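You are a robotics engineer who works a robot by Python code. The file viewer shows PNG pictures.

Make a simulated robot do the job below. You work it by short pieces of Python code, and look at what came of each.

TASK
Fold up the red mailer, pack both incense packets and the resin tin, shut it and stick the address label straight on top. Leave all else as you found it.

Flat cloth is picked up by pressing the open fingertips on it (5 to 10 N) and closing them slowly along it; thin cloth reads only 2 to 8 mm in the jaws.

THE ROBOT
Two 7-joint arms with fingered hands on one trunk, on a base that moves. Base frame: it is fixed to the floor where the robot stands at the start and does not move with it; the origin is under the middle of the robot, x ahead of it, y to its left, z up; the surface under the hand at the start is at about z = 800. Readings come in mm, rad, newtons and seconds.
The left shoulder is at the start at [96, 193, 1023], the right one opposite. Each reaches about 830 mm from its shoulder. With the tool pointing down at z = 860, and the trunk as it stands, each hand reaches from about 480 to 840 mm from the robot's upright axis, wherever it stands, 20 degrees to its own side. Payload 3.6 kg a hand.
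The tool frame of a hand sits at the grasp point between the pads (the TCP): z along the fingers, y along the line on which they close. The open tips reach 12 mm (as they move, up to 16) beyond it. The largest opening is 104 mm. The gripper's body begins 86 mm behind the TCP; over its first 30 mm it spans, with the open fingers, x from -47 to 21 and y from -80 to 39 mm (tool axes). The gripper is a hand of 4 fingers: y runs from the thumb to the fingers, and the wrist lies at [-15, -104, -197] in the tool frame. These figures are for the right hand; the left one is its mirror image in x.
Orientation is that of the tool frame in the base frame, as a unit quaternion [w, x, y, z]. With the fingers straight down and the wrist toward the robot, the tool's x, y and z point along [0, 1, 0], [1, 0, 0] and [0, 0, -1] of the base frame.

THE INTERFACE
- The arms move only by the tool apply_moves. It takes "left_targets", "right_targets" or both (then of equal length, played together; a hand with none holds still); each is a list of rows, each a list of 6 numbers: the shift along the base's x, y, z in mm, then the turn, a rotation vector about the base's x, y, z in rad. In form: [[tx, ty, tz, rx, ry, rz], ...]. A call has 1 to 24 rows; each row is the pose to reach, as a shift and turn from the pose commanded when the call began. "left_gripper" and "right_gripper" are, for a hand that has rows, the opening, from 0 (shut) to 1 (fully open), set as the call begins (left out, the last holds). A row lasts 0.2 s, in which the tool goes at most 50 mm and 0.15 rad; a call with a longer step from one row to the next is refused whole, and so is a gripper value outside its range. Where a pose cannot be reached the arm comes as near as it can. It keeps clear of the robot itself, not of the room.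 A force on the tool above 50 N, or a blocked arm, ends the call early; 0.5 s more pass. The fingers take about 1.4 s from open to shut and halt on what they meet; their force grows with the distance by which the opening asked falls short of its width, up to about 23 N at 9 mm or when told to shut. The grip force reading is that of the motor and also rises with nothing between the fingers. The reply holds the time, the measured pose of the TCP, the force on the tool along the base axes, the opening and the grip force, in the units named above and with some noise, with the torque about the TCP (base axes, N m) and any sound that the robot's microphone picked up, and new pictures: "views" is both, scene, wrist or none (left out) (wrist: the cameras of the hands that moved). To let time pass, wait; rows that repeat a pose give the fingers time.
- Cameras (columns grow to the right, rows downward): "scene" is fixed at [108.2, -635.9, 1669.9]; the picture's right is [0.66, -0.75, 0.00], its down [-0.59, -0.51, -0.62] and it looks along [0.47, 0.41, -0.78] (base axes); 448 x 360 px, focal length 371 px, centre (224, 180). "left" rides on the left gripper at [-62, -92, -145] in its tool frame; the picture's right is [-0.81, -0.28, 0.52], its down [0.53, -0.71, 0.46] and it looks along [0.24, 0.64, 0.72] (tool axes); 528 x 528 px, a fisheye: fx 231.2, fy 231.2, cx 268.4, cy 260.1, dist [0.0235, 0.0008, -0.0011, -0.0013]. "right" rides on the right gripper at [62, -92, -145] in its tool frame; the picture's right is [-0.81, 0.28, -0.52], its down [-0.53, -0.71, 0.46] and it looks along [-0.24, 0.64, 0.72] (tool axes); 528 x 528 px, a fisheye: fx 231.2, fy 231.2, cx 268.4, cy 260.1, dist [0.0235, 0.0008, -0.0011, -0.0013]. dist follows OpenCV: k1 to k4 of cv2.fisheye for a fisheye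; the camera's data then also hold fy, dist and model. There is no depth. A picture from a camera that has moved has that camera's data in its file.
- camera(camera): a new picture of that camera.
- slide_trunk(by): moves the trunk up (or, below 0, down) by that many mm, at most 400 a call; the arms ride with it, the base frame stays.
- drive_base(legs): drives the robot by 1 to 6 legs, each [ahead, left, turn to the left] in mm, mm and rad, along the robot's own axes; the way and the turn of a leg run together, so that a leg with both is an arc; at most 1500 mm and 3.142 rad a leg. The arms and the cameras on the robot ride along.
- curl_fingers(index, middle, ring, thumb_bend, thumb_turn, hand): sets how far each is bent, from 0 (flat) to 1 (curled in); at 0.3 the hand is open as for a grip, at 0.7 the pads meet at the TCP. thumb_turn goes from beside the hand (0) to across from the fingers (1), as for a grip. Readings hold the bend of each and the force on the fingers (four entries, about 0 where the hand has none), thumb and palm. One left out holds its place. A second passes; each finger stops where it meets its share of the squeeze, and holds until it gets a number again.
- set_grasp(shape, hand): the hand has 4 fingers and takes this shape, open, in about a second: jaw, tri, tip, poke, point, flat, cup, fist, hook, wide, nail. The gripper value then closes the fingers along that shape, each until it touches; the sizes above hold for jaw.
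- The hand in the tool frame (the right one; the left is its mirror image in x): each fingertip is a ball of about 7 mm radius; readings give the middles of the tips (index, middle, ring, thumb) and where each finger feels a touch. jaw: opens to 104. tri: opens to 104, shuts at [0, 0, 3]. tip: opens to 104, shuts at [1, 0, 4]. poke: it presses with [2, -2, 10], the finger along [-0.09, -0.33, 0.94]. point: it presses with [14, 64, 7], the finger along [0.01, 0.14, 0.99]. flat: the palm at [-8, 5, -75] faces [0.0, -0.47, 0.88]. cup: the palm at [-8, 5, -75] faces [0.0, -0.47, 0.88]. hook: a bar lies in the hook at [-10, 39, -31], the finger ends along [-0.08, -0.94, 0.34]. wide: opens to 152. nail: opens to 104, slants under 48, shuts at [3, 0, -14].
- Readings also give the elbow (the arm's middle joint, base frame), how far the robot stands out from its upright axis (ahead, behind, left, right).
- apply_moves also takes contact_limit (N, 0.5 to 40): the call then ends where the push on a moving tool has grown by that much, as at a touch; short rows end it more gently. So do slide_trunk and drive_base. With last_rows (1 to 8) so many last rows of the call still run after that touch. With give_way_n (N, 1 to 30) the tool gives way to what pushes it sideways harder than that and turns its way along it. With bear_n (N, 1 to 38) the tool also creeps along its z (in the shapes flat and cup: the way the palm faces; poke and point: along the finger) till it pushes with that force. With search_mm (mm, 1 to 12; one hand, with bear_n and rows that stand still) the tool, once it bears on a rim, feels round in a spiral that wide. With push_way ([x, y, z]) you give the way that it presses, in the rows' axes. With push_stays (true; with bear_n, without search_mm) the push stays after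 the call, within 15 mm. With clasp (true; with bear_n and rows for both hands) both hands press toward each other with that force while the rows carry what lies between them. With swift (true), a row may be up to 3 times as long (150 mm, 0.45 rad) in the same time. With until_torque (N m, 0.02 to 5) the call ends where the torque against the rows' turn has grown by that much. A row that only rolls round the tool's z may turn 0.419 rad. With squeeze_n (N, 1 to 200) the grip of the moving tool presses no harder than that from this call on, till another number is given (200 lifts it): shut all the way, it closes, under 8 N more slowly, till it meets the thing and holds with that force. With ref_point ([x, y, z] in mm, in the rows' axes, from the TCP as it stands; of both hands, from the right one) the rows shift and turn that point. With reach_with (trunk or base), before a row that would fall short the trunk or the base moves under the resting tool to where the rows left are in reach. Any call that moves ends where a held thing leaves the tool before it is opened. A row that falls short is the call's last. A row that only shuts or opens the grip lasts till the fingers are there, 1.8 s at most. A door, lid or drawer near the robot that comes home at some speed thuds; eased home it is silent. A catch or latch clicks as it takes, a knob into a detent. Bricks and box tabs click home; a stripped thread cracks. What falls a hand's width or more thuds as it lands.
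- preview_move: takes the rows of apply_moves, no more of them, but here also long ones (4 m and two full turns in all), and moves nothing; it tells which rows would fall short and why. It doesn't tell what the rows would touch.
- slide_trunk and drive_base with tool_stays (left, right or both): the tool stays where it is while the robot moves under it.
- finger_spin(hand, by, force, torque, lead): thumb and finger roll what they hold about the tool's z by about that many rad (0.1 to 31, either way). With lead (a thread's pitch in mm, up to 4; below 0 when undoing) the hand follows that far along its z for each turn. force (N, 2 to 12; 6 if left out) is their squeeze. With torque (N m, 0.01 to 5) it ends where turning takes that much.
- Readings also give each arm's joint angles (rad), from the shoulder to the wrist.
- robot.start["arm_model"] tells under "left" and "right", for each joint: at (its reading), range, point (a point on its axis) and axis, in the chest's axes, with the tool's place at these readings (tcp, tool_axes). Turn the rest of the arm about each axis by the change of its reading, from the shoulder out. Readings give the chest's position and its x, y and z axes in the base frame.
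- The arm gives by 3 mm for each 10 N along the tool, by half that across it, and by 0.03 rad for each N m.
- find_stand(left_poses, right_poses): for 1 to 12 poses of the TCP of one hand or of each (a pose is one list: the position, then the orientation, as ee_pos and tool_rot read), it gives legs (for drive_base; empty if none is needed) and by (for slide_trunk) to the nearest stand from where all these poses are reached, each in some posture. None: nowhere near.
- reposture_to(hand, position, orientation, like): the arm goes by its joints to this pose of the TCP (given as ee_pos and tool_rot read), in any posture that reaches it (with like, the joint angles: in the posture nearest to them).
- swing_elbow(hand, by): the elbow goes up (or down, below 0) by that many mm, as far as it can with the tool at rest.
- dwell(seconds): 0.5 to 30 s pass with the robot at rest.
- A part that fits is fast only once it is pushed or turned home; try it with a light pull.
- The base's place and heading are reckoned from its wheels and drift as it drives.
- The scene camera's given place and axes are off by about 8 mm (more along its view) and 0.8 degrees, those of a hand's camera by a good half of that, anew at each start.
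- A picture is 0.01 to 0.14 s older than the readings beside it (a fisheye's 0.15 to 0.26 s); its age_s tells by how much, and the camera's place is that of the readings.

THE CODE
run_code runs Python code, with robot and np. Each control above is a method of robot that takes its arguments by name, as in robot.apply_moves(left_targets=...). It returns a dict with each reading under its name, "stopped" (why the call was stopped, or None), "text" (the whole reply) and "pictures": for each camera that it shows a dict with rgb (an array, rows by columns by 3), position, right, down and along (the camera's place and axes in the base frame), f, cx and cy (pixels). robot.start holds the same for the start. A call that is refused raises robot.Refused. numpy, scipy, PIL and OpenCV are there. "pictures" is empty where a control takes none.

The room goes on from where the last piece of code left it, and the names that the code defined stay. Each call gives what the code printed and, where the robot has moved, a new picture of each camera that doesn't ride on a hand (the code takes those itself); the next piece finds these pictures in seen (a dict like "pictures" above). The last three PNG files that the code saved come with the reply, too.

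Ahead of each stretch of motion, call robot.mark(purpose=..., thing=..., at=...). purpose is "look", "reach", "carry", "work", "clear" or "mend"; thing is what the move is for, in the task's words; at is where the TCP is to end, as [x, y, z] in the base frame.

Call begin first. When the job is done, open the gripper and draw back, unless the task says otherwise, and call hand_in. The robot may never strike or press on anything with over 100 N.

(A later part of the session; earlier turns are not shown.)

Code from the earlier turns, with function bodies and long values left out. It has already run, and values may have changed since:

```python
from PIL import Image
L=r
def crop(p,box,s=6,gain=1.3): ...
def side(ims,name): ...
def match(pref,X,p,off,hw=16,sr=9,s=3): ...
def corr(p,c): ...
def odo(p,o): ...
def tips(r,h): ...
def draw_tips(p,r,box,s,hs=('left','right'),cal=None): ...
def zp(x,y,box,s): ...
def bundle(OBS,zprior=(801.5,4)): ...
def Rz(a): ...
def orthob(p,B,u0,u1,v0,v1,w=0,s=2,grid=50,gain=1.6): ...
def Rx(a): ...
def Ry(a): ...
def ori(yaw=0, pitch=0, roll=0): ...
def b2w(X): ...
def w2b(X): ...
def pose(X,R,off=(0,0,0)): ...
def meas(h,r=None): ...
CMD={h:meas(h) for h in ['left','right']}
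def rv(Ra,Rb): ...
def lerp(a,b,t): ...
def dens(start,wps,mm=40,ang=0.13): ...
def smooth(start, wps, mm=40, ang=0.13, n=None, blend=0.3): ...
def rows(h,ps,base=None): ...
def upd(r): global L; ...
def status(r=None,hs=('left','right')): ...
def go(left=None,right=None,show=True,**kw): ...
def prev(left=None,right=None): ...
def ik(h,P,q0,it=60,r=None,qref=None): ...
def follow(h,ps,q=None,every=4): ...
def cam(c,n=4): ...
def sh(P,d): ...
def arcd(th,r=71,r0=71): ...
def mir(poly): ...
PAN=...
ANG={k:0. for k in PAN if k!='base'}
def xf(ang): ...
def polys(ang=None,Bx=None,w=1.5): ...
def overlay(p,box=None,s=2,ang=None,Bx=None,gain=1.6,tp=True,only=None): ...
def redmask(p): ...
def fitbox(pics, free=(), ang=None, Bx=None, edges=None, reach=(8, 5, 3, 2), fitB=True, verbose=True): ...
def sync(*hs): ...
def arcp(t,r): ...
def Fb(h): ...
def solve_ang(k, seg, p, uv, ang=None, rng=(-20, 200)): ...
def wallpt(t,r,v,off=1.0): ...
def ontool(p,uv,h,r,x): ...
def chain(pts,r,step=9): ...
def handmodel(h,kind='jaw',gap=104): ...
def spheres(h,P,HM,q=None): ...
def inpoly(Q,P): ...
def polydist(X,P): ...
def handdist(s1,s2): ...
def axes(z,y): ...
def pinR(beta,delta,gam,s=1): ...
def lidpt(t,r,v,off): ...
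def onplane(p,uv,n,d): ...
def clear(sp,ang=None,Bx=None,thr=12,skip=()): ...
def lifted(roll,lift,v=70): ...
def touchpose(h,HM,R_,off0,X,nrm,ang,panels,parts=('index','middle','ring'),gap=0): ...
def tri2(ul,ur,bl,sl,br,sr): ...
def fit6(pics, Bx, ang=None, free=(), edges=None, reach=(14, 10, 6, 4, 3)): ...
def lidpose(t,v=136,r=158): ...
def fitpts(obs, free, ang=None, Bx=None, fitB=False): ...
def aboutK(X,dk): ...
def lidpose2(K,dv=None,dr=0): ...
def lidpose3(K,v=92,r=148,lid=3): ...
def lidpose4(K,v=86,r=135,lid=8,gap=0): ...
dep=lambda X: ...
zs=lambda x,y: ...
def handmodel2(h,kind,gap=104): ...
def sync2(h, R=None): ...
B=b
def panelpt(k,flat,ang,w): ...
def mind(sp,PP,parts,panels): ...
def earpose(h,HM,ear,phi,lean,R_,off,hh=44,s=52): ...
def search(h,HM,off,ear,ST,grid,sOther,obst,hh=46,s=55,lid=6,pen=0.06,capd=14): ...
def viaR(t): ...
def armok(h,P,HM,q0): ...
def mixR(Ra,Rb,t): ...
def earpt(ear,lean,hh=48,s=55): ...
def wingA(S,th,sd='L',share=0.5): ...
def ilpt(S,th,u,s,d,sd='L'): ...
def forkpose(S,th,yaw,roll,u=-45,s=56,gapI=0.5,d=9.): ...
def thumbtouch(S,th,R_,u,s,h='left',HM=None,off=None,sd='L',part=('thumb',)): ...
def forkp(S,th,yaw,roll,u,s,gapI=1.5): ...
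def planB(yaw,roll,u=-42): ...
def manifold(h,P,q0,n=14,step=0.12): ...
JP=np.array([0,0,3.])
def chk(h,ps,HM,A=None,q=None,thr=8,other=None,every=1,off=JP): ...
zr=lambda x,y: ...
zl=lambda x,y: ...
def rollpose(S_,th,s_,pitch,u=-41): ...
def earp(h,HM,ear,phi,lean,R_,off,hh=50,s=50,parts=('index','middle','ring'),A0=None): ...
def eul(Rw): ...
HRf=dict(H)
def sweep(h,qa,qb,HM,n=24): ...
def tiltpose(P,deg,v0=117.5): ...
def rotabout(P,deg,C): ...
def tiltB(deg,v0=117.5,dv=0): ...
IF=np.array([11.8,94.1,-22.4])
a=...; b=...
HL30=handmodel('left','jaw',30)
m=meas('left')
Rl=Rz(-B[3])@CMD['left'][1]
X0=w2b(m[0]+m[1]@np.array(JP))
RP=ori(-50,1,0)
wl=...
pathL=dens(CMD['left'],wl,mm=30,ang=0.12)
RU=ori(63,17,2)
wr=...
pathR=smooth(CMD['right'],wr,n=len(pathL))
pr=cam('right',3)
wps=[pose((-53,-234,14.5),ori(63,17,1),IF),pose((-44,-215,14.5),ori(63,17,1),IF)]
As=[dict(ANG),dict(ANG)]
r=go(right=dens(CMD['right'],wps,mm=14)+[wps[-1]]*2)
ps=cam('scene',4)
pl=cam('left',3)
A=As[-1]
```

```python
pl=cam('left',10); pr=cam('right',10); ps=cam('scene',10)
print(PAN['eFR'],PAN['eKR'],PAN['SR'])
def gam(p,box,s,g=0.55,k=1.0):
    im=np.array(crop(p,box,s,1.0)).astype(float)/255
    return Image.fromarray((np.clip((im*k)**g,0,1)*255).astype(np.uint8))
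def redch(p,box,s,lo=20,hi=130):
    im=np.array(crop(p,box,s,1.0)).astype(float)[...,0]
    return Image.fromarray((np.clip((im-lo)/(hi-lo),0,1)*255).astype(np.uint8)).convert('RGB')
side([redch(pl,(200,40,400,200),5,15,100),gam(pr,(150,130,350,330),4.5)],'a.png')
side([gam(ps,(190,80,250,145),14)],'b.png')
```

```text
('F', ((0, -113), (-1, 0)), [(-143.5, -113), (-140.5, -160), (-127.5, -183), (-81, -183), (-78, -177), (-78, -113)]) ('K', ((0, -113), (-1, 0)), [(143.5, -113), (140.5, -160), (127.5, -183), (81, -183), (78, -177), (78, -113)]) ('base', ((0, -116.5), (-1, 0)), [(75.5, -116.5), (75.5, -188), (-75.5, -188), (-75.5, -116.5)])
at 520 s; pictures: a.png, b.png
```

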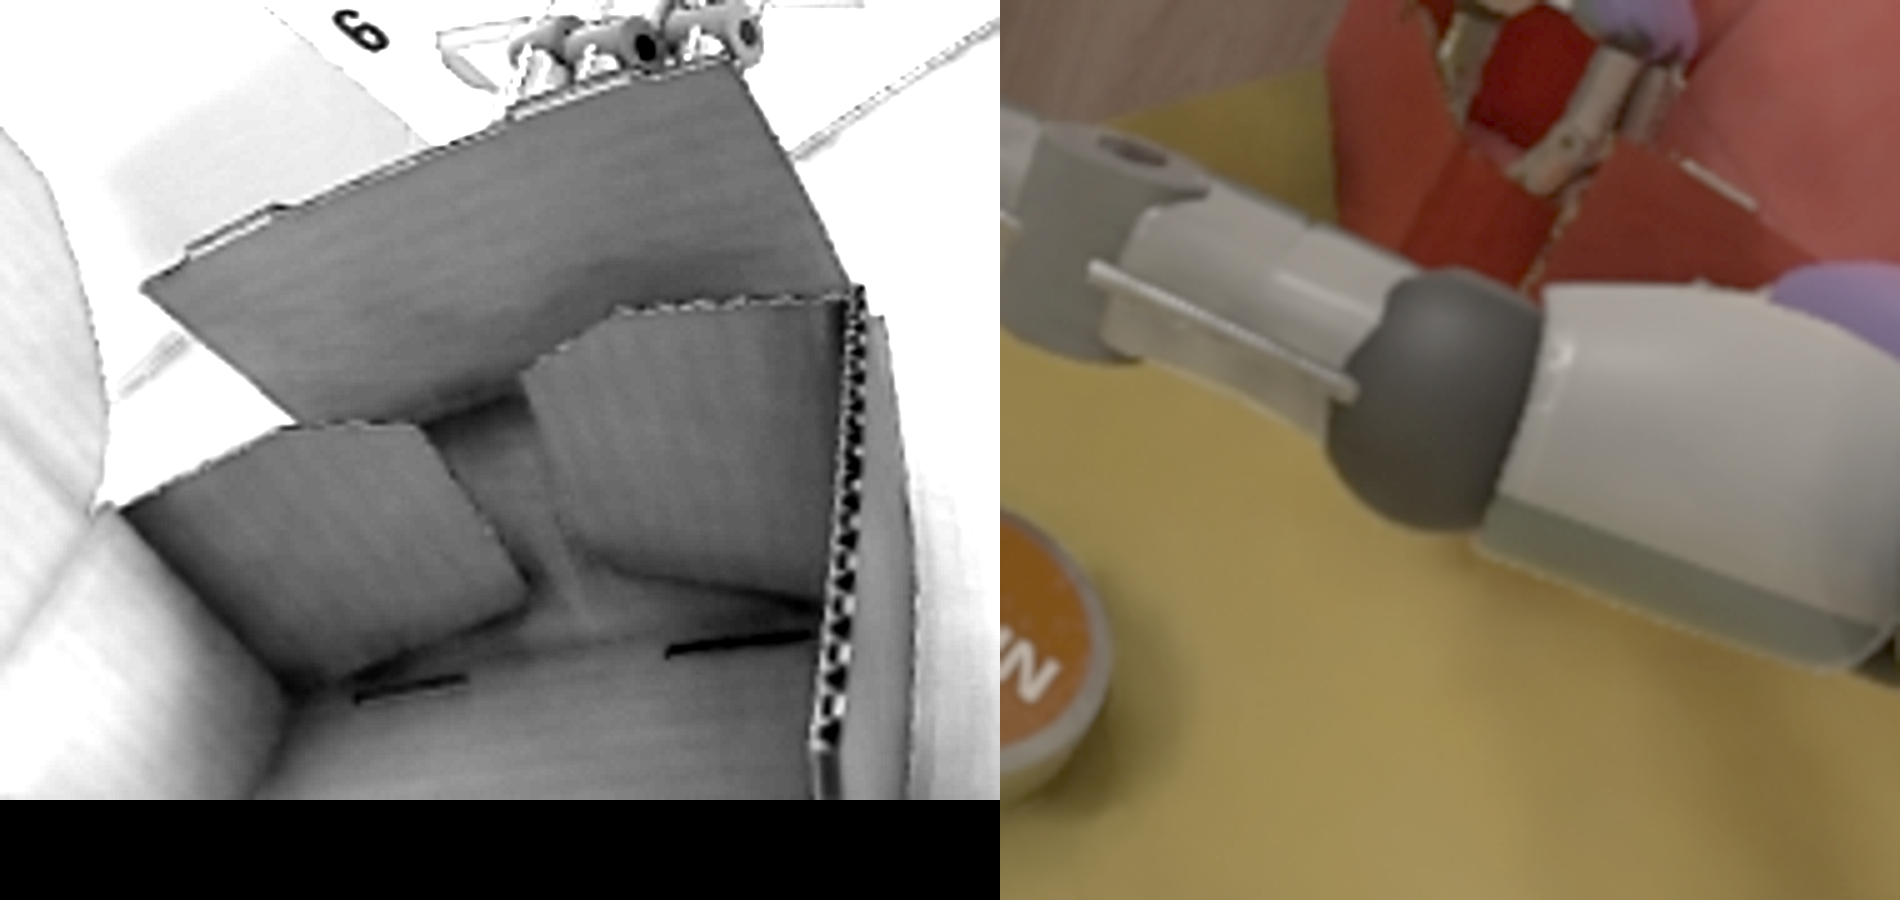

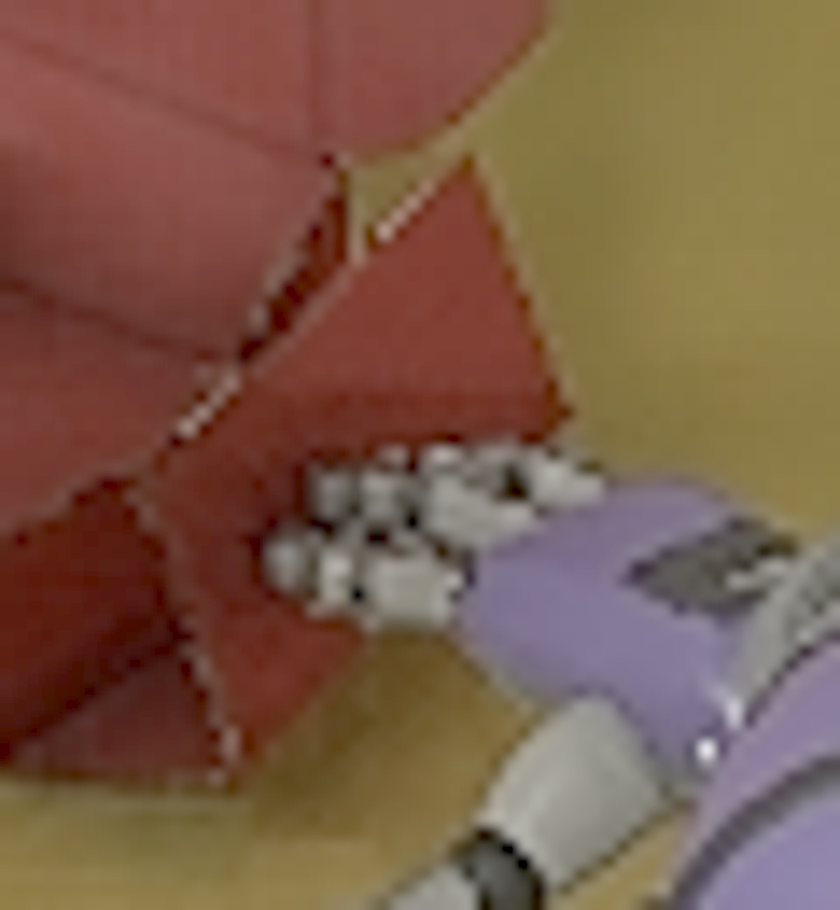

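```python
bl=(200,40,400,200); bs=(190,80,250,145)
Z=lambda x,y:zp(x,y,bl,5); Zs=lambda x,y:zp(x,y,bs,14)
obs=[(pl,'eFR',(-127.5,-183),Z(520,370)),(pl,'eFR',(-140.5,-160),Z(620,310)),(pl,'eFR',(-81,-183),Z(572,540)),
     (pl,'eKR',(127.5,-183),Z(420,425)),(pl,'eKR',(140.5,-160),Z(285,430)),(pl,'eKR',(81,-183),Z(533,580)),
     (pl,'IR',(-68,-263.5),Z(737,62)),(pl,'IR',(68,-263.5),Z(140,288)),
     (ps,'IR',(68,-263.5),Zs(470,150)),(ps,'IR',(-68,-263.5),Zs(125,490)),(ps,'SR',(-75.5,-188),Zs(228,788)),(ps,'SR',(75.5,-188),Zs(575,420))]
a,b=fitpts(obs,('SR','PR','IR','eFR','eKR'),dict(ANG,SR=24,PR=35,IR=35,eFR=76,eKR=80))
T_=xf(a)
for e,sg in (('eFR',-1),('eKR',1)):
    for fl in [(sg*78,-177),(sg*81,-183)]:
        X=panelpt(e,fl,a,1.2); Rs_,ts_=T_['SR']; print(e,X.round(1),'in wall frame',(Rs_.T@(X-ts_)).round(1))
side([overlay(pl,bl,5,a,b,gain=2.5),overlay(ps,bs,12,a,b)],'a.png')
```

```text
{'SR': 26.3, 'PR': 49.3, 'IR': 39.4, 'eFR': 74.2, 'eKR': 80.1}  [ 1.3  0.8 -2.  -0.2  5.8  3.4 -3.6 -1.6 -2.7 -1.3 -1.   0.2 -0.7 -1.   0.3  1.6 -0.3  0.4  1.3  0.1  0.8  0.1  0.1 -0.6]
eFR [ -13.5 -130.5   10.3] in wall frame [ -13.5 -133.     3.1]
eFR [  -8.  -132.1   13.8] in wall frame [  -8.  -136.1    5.5]
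eKR [  12.4 -124.    12.4] in wall frame [  12.4 -128.2    7.9]
eKR [   6.9 -125.    16.1] in wall frame [   6.9 -130.8   10.8]
at 520 s; pictures: a.png
```

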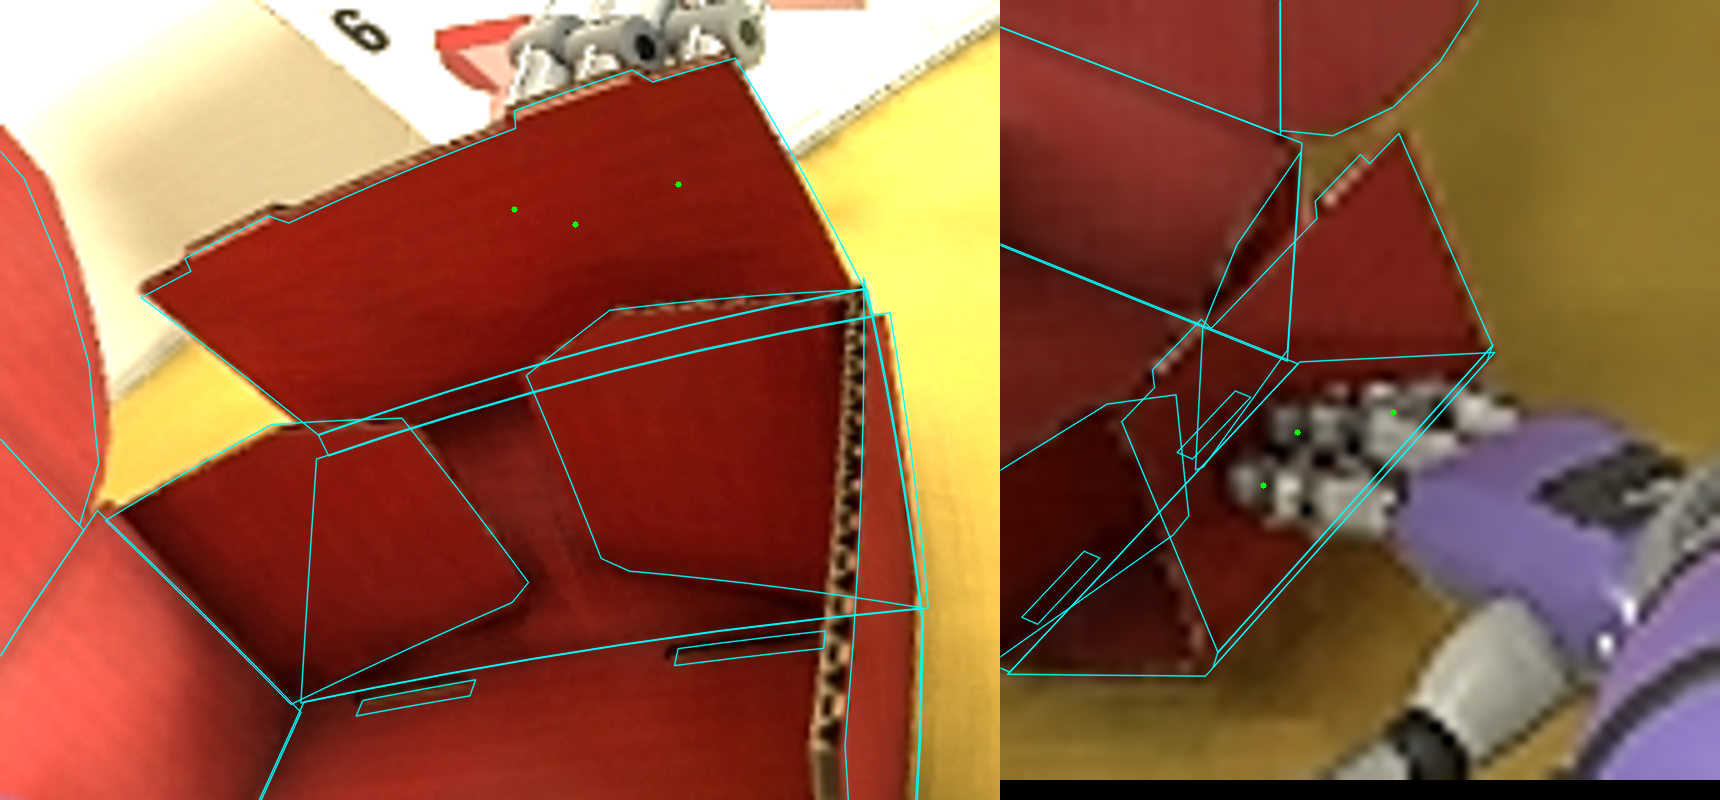

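```python
ANG.update(eFR=74,eKR=80)
AR=dict(ANG,SR=12,PR=26,IR=21)
sL=spheres('left',meas('left'),HL30,np.array(L['left_joint angles']))
phis=[74,90,105,120,135,150,160,169]
res=[]
q1=np.array(L['right_joint angles'])
for hd in (45,60,75,90):
  for pt in (-30,-18,-6,5):
    for ro in (-35,-20,0,20):
        R_=ori(hd,pt,ro); worst={}; 
        for phi in phis:
            P,A=earp('right',HRf,'eFR',phi,ANG['F'],R_,IF,hh=56,s=46,A0=AR)
            sp=spheres('right',P,HRf); PP=polys(A,None,1.2); v=np.vstack(list(sp.values()))
            for k in ('eKR','F','IR','lid','dR'):
                worst[k]=min(worst.get(k,99),round((polydist(v[:,:3],PP[k])-v[:,3]).min()-1.2))
        res.append((min(worst.values()),hd,pt,ro,worst))
res.sort(key=lambda x:-x[0])
for x in res[:16]: print(x)
```

```text
(7, 45, -30, 20, {'eKR': 7, 'F': 8, 'IR': 27, 'lid': 85, 'dR': 74})
(6, 45, -30, 0, {'eKR': 6, 'F': 6, 'IR': 33, 'lid': 81, 'dR': 79})
(6, 45, -18, 20, {'eKR': 6, 'F': 7, 'IR': 23, 'lid': 86, 'dR': 85})
(5, 45, -18, 0, {'eKR': 6, 'F': 5, 'IR': 33, 'lid': 81, 'dR': 79})
(4, 45, -30, -35, {'eKR': 15, 'F': 4, 'IR': 50, 'lid': 82, 'dR': 79})
(4, 45, -30, -20, {'eKR': 11, 'F': 4, 'IR': 42, 'lid': 81, 'dR': 77})
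(4, 45, -18, -20, {'eKR': 11, 'F': 4, 'IR': 42, 'lid': 80, 'dR': 77})
(4, 45, -6, 20, {'eKR': 6, 'F': 4, 'IR': 12, 'lid': 86, 'dR': 85})
(4, 60, -30, -35, {'eKR': 14, 'F': 4, 'IR': 57, 'lid': 76, 'dR': 73})
(4, 60, -30, -20, {'eKR': 6, 'F': 4, 'IR': 49, 'lid': 73, 'dR': 70})
(4, 60, -18, -20, {'eKR': 6, 'F': 4, 'IR': 48, 'lid': 73, 'dR': 70})
(4, 75, -30, -20, {'eKR': 4, 'F': 5, 'IR': 53, 'lid': 67, 'dR': 65})
(4, 75, -18, -20, {'eKR': 4, 'F': 4, 'IR': 52, 'lid': 66, 'dR': 65})
(4, 90, -30, -35, {'eKR': 14, 'F': 4, 'IR': 51, 'lid': 69, 'dR': 69})
(4, 90, -6, -20, {'eKR': 4, 'F': 4, 'IR': 33, 'lid': 64, 'dR': 63})
(4, 90, 5, -20, {'eKR': 4, 'F': 4, 'IR': 15, 'lid': 64, 'dR': 63})
at 520 s; pictures: none, as the robot has not moved
```

```python
RQ=ori(50,-14,-22)
EF2=[earp('right',HRf,'eFR',phi,ANG['F'],RQ,IF,hh=54,s=46,A0=AR) for phi in [68,82,96,110,124,138,150,160,168,173]]
wps=[pose((-43,-205,80),ori(63,8,-2),IF),pose((-43,-234,90),ori(60,3,-7),IF),pose((-42,-232,116),ori(57,-2,-12),IF),pose((-40,-178,114),ori(53,-9,-18),IF),sh(EF2[0][0],(0,-8,28)),sh(EF2[0][0],(0,-4,0))]
pathA=dens(CMD['right'],wps,mm=28,ang=0.12)
q=chk('right',pathA,HRf,A=AR,off=IF,thr=8,other=sL)
q=chk('right',[P for P,A in EF2],HRf,A=[A for P,A in EF2],q=q,off=IF,thr=8,other=sL)
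print(len(pathA))
```

```text
0 [ -43. -190.   79.] e 0 [ 1.9  1.2 -1.6  1.7  2.2 -0.8 -1.3]  middle-IR:6 ring-IR:1 188
  1 [ -43. -205.   80.] e 0 [ 1.9  1.2 -1.7  1.7  2.2 -0.9 -1.2]  index-IR:4 middle-IR:1 ring-IR:-5 204
  2 [ -43. -219.   85.] e 0 [ 1.9  1.3 -1.7  1.8  2.1 -0.9 -1.2]  index-IR:0 middle-IR:-1 ring-IR:5 219
  3 [ -43. -234.   90.] e 0 [ 2.   1.3 -1.7  1.8  2.  -0.9 -1.1]  index-IR:0 middle-IR:3 234
  4 [ -43. -233.  103.] e 0 [ 2.   1.3 -1.7  1.9  1.9 -0.9 -1. ]   234
  5 [ -42. -232.  116.] e 0 [ 2.1  1.4 -1.7  2.   1.8 -0.9 -0.8]   234
  6 [ -41. -214.  115.] e 0 [ 2.1  1.3 -1.7  2.1  1.6 -0.9 -0.6]   216
  7 [ -41. -196.  115.] e 0 [ 2.1  1.3 -1.7  2.2  1.5 -0.9 -0.4]   198
  8 [ -40. -178.  114.] e 0 [ 2.2  1.3 -1.7  2.2  1.3 -1.  -0.2]   181
  9 [ -40. -162.  100.] e 0 [ 2.1  1.2 -1.7  2.3  1.2 -1.  -0. ]   165
  10 [ -41. -147.   87.] e 0 [ 2.1  1.1 -1.7  2.4  1.  -1.1  0.2]   150
  11 [ -41. -145.   73.] e 0 [ 2.1  1.1 -1.8  2.4  1.  -1.1  0.2]   149
  12 [ -41. -143.   59.] e 0 [ 2.1  1.1 -1.8  2.3  0.9 -1.1  0.2]   148
  0 [ -41. -139.   59.] e 0 [ 2.1  1.1 -1.8  2.3  0.9 -1.1  0.2]  index-eFR:0 middle-eFR:-1 144
  1 [ -35. -128.   59.] e 0 [ 2.1  1.  -1.8  2.3  0.9 -1.1  0.3]  index-eFR:-1 middle-eFR:4 132
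  2 [ -33. -117.   59.] e 0 [ 2.1  1.  -1.8  2.3  0.9 -1.1  0.3]  index-eFR:-1 120
  3 [ -33. -105.   59.] e 0 [ 2.1  1.  -1.8  2.3  0.9 -1.2  0.3]  index-eFR:-1 110
  4 [-36. -95.  59.] e 0 [ 2.   0.9 -1.8  2.4  0.9 -1.2  0.4]  index-eFR:-1 101
  5 [-40. -87.  59.] e 0 [ 2.   0.9 -1.8  2.4  0.9 -1.2  0.4]  index-eFR:-1 95
  6 [-44. -80.  58.] e 0 [ 2.   0.9 -1.8  2.4  0.8 -1.2  0.4]  index-eFR:-1 90
  7 [-49. -75.  58.] e 0 [ 2.   0.9 -1.8  2.4  0.8 -1.2  0.5]  index-eFR:-1 86
  8 [-54. -71.  57.] e 0 [ 2.   0.9 -1.8  2.4  0.8 -1.3  0.5]  index-F:4 index-eFR:-1 84
  9 [-57. -69.  57.] e 0 [ 2.   0.9 -1.8  2.4  0.8 -1.3  0.5]  index-F:1 index-eFR:-1 84
13
at 520 s; pictures: none, as the robot has not moved
```

```python
wps=[pose((-43,-208,78),ori(63,8,-2),IF),pose((-43,-243,88),ori(60,3,-7),IF),pose((-42,-238,116),ori(57,-2,-12),IF),pose((-40,-178,116),ori(53,-9,-18),IF),sh(EF2[0][0],(0,-8,28)),sh(EF2[0][0],(0,-4,0))]
pathA=dens(CMD['right'],wps,mm=30,ang=0.125)
robot.mark(purpose='mend',thing='front right ear of the red mailer (it blocks the side wall)',at=EF2[-1][0][0].tolist())
r=go(right=pathA+[P for P,A in EF2]+[EF2[-1][0]])
ps=cam('scene',4); pl=cam('left',6); pr=cam('right',3)
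A=EF2[-1][1]
side([overlay(pl,(200,20,420,240),4.2,A,gain=2.5),overlay(pr,(100,120,400,420),3,A)],'a.png')
```

```text
t=522.8 stopped=stopped in row 10 (left hand): the held thing left the tool; the commanded pose is now the measured one
 left: box=[-6.6 41.4 15.3] err=[ 0.3 -0.6  0.5] rerr=0.004 F=[-0.7  0.5 19.3] T=[0.26, 0.44, -0.04] gap=30.7 ff=[0.2, 0.6, 0.0, 0.0, 18.4, 0.0]
   tips=[[3.3, 20.8, 12.0], [16.2, 31.0, 10.9], [29.9, 41.4, 15.4], [-21.7, 59.5, 11.9]] q=[1.17, 0.86, -0.92, 2.17, 0.76, -1.18, 0.47] elb=[-158.  404.  172.]
 right: box=[ -86.7 -285.4  107.2] err=[0. 0. 0.] rerr=0.000 F=[ 0.1 -0.1  0.5] T=[-0.01, -0.01, 0.03] gap=150.0 ff=[0.0, 0.1, 0.0, 0.1, 0.0, 0.1]
   tips=[[-41.5, -200.6, 111.9], [-17.8, -206.5, 114.3], [-5.9, -223.3, 124.5], [-199.4, -232.4, 151.0]] q=[2.06, 1.32, -1.61, 2.15, 1.46, -0.92, -0.42] elb=[-424. -457.  332.]
 | left_still pressing with: 17
 | left_touch: [-, [8.3, 19.1, 12.0], -, [-4.8, -27.0, 12.1]]
 | stopped in row 10 (left hand): the held thing left the tool; the commanded pose is now the measured one
at 523 s; pictures: scene, a.png
```

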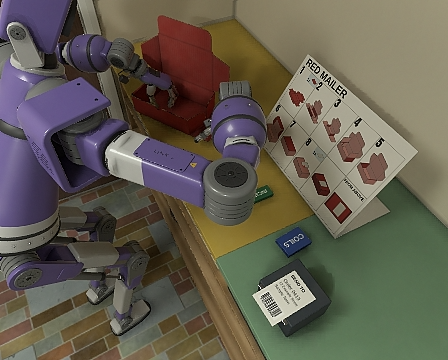

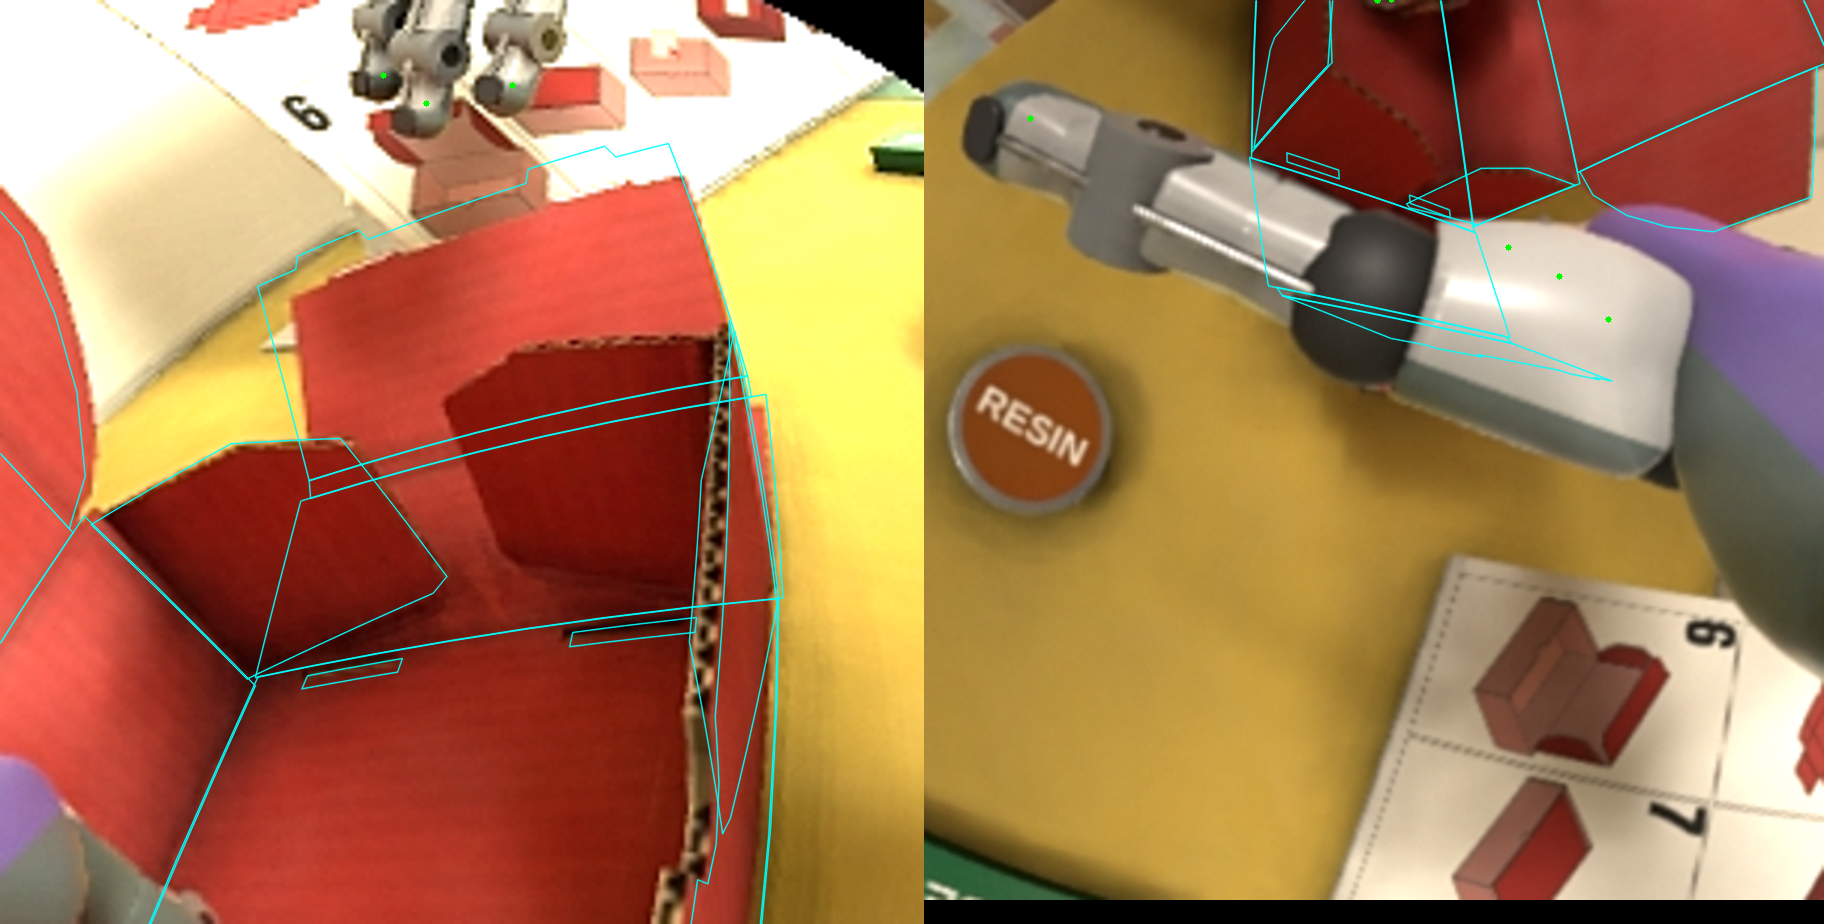

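```python
pathA=dens(CMD['right'],wps[3:],mm=30,ang=0.125)
robot.mark(purpose='mend',thing='front right ear of the red mailer (it blocks the side wall)',at=EF2[-1][0][0].tolist())
r=go(right=pathA+[P for P,A in EF2]+[EF2[-1][0]]*2)
ps=cam('scene',4); pl=cam('left',6); pr=cam('right',3)
A=EF2[-1][1]
side([overlay(pl,(200,20,420,240),4.2,A,gain=2.5),overlay(pr,(100,120,400,420),3,A)],'a.png')
```

```text
t=526.5 stopped=None
 left: box=[-6.4 41.8 15. ] err=[ 0.5 -0.2  0.2] rerr=0.002 F=[-1.8  0.9 15.7] T=[0.2, 0.33, -0.02] gap=33.1 ff=[1.2, 0.4, 0.0, 0.0, 14.4, 0.1]
   tips=[[3.3, 20.2, 11.0], [17.1, 30.6, 11.0], [30.1, 41.8, 15.0], [-21.6, 59.9, 11.6]] q=[1.17, 0.86, -0.92, 2.17, 0.76, -1.17, 0.47] elb=[-158.  404.  172.]
 right: box=[-110.1 -149.4   63.8] err=[0.9 0.9 1.4] rerr=0.007 F=[2.6 0.7 0.8] T=[0.05, -0.02, -0.02] gap=152.9 ff=[0.8, 0.0, 0.1, 0.0, 0.0, 0.0]
   tips=[[-52.6, -68.5, 60.8], [-32.5, -78.6, 61.0], [-22.8, -94.9, 73.9], [-216.3, -77.9, 96.2]] q=[1.95, 0.88, -1.7, 2.43, 0.8, -1.28, 0.46] elb=[-297. -418.  301.]
 | left_mean force: [-1.07, 0.45, 15.9]
 | left_still pressing with: 17
 | left_touch: [[-9.1, 24.5, 11.8], [7.6, 20.7, 11.6], -, [-3.6, -26.8, 12.5]]
 | right_mean force: [0.73, 0.45, 0.4]
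 | right_touch: [[15.0, 79.2, -30.9], -, -, -]
at 527 s; pictures: scene, a.png
```

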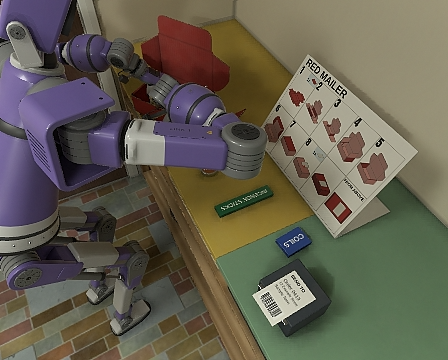

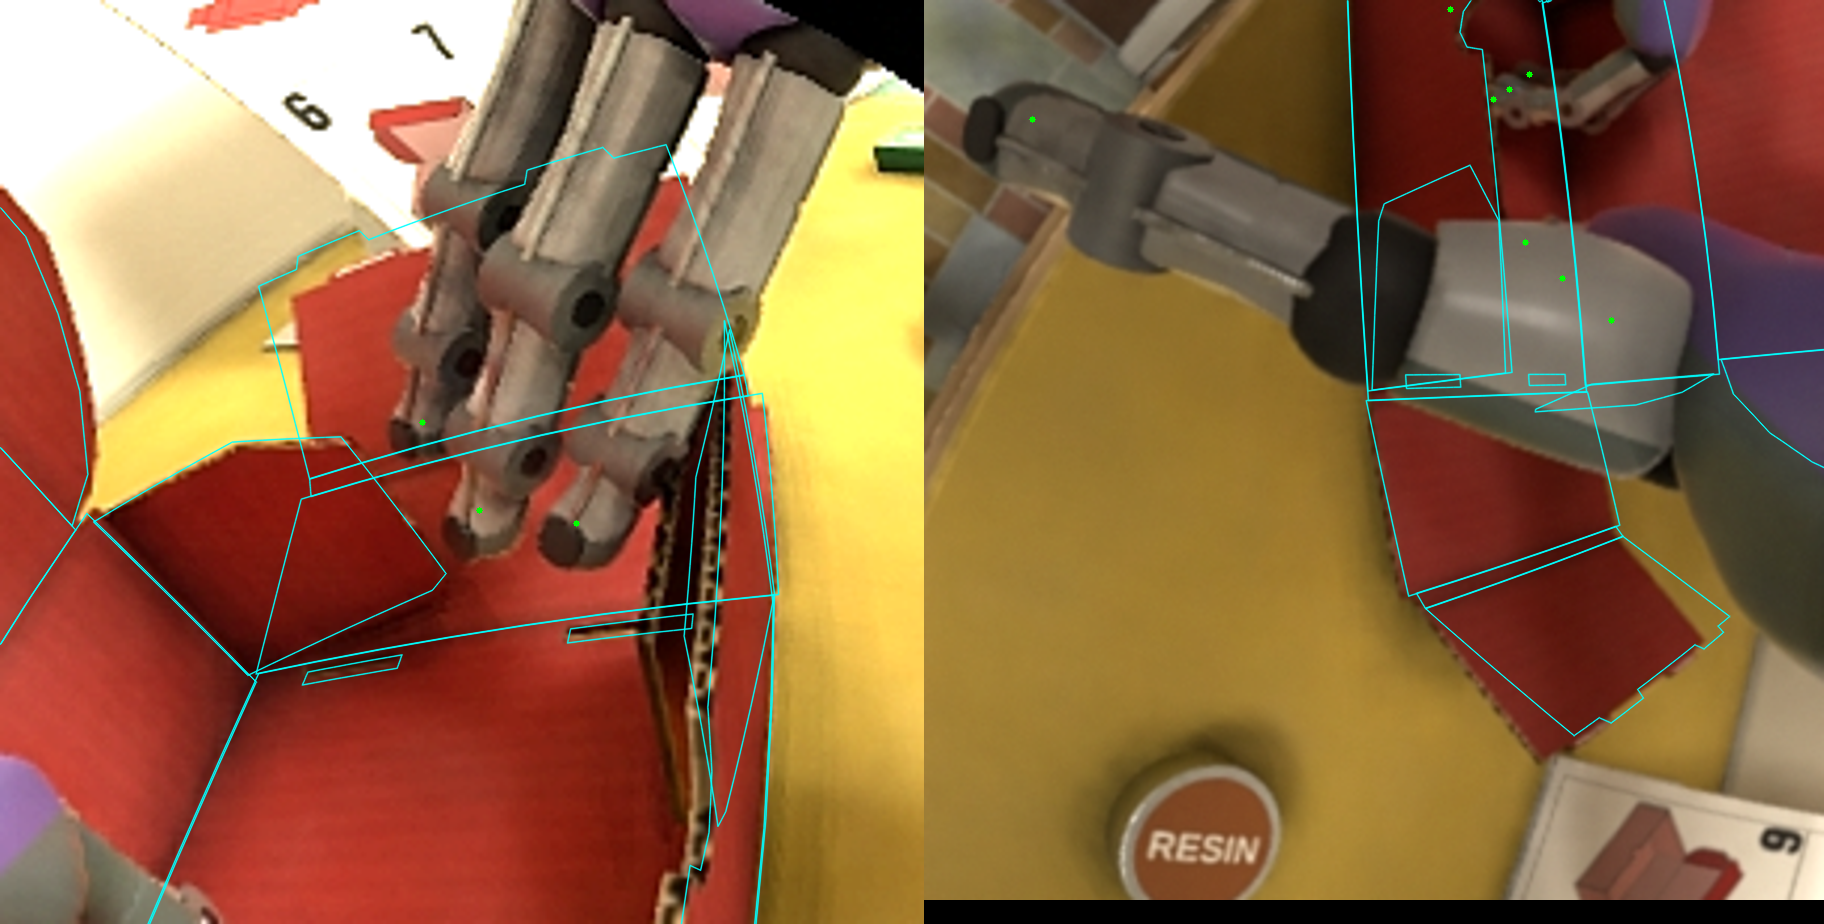

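```python
a,b=fitbox([pr,pl],free=('SR','PR','IR'),ang=dict(ANG,SR=9,PR=20,IR=18),edges=('dR','SR','IR'),reach=(8,5,3,2),fitB=False)
print(solve_ang if False else '')
ANG.update(SR=a['SR'],PR=a['PR'],IR=a['IR'])
print([w2b(x).round(0).tolist() for x in polys(ANG,None,0)['IR'][[0,1,3,10,11]]])
a2,_=fitpts([(pl,'eFR',(-127.5,-183),zp(682,820,(200,20,420,240),4.2)),(pl,'eFR',(-140.5,-160),zp(648,645,(200,20,420,240),4.2))],('eFR',),dict(ANG,eFR=165))
side([overlay(pl,(200,20,420,240),4.2,a2,gain=2.5),overlay(pr,(100,120,400,420),3,a2)],'a.png')
```

```text
n [64, 33] med 0.31 B [744.6738 156.9027 800.       0.1966] {'SR': np.float64(9.5), 'PR': np.float64(32.2), 'IR': np.float64(3.6)}

[[72.0, -193.0, 16.0], [68.0, -241.0, 66.0], [51.0, -244.0, 68.0], [-68.0, -241.0, 66.0], [-71.0, -193.0, 16.0]]
{'eFR': 171.5}  [ -2.8 -44.1   9.  -40. ]
at 527 s; pictures: a.png
```

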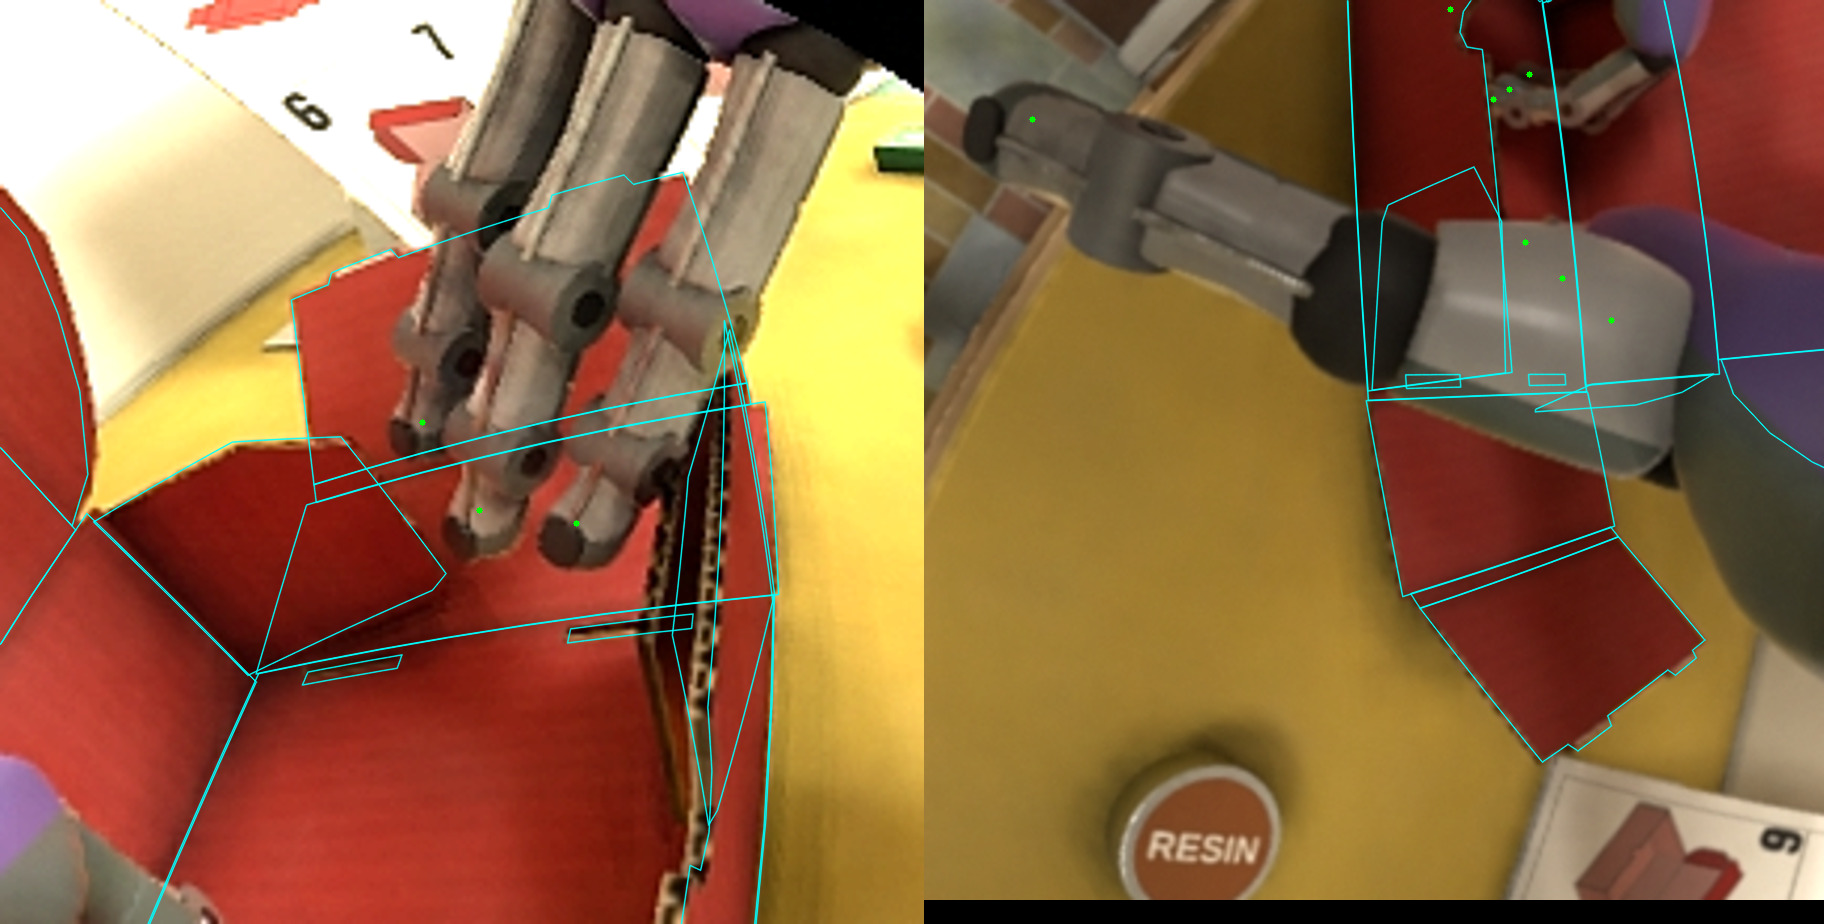

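```python
ANG.update(PR=19,IR=17,eFR=85)
Pq=sh(EF2[-1][0],(-5.5,1,0))
X0,_=ilpt(9.5,36,-43,17,10,'R')
wps=[pose((-41,-140,92),RQ,IF),pose((-42,-200,104),ori(54,-6,-15),IF),pose((-48,-258,92),ori(58,3,-8),IF),pose((-52,-272,55),ori(61,10,-2),IF),pose((-50,-250,26),ori(63,14,0),IF),pose(X0,ori(63,14,0),IF)]
p1=[Pq,Pq,Pq]+[EF2[i][0] for i in (7,6,5,4,3,2,1)]+[sh(EF2[0][0],(0,0,6))]
p2=smooth(p1[-1],wps,mm=24,ang=0.12)
print(len(p1),len(p2),X0.round(0))
chk('right',p2,HRf,off=IF,thr=8,q=ik('right',p1[-1],np.array(L['right_joint angles']))[0])
```

```text
11 12 [ -43. -212.   21.]
  0 [ -41. -143.   87.] e 0 [ 2.1  1.1 -1.7  2.4  1.  -1.1  0.1]   
  1 [ -41. -163.   97.] e 0 [ 2.1  1.2 -1.7  2.3  1.2 -1.  -0. ]   
  2 [ -42. -184.  100.] e 0 [ 2.1  1.3 -1.7  2.2  1.3 -0.9 -0.3]   
  3 [ -43. -205.  101.] e 0 [ 2.   1.3 -1.7  2.1  1.5 -0.8 -0.5]   
  4 [ -45. -226.   99.] e 0 [ 2.   1.4 -1.7  2.   1.7 -0.8 -0.8]   
  5 [ -47. -245.   93.] e 0 [ 2.   1.4 -1.7  1.9  1.9 -0.8 -1. ]   
  6 [ -49. -260.   82.] e 0 [ 1.9  1.3 -1.7  1.7  2.1 -0.9 -1.3]   
  7 [ -51. -267.   65.] e 0 [ 1.8  1.3 -1.7  1.6  2.3 -0.9 -1.4]   
  8 [ -51. -265.   48.] e 0 [ 1.8  1.2 -1.6  1.5  2.4 -0.9 -1.6]   
  9 [ -50. -254.   33.] e 0 [ 1.7  1.2 -1.6  1.4  2.5 -0.9 -1.6]   
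  10 [ -47. -234.   24.] e 0 [ 1.7  1.2 -1.6  1.5  2.5 -0.9 -1.6]   
  11 [ -43. -212.   21.] e 0 [ 1.7  1.1 -1.7  1.5  2.5 -0.8 -1.6]  index-IR:1 middle-IR:2
at 527 s; pictures: none, as the robot has not moved
```

```python
robot.mark(purpose='mend',thing='front right ear of the red mailer (it blocks the side wall)',at=p1[-1][0].tolist())
r=go(right=p1,show=False); print(r['stopped'])
if not r['stopped']:
    robot.mark(purpose='reach',thing='right side wall of the red mailer',at=p2[-1][0].tolist())
    r=go(right=p2)
pl=cam('left',8); ps=cam('scene',4)
side([overlay(pl,(200,40,400,200),5,gain=2.5),redch(pl,(200,40,400,200),5,15,100)],'a.png')
```

```text
None
t=532.4 stopped=None
 left: box=[-8. 43. 14.] err=[-1.1  1.  -0.8] rerr=0.000 F=[ 0.1  0.2 16.2] T=[0.15, 0.3, 0.03] gap=30.5 ff=[2.1, 0.0, 0.0, 0.0, 14.0, 0.0]
   tips=[[1.7, 21.4, 10.1], [15.5, 31.8, 10.0], [28.5, 43.1, 14.1], [-22.9, 60.4, 10.5]] q=[1.16, 0.86, -0.92, 2.17, 0.76, -1.17, 0.48] elb=[-155.  405.  172.]
 right: box=[ -70.5 -293.8  -20.8] err=[ 0.9 -0.1  2.6] rerr=0.007 F=[ 1.  -0.3  0.5] T=[0.0, 0.01, 0.02] gap=150.2 ff=[0.0, 0.0, 0.1, 0.0, 0.0, 0.1]
   tips=[[-40.9, -213.1, 23.0], [-16.4, -213.9, 20.5], [-0.9, -230.7, 22.3], [-186.8, -288.2, 41.5]] q=[1.68, 1.15, -1.63, 1.52, 2.45, -0.81, -1.57] elb=[-387. -446.  272.]
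 | left_still pressing with: 17
 | left_touch: [[-10.1, 24.5, 11.5], -, -, [-3.8, -26.7, 12.6]]
at 532 s; pictures: scene, a.png
```

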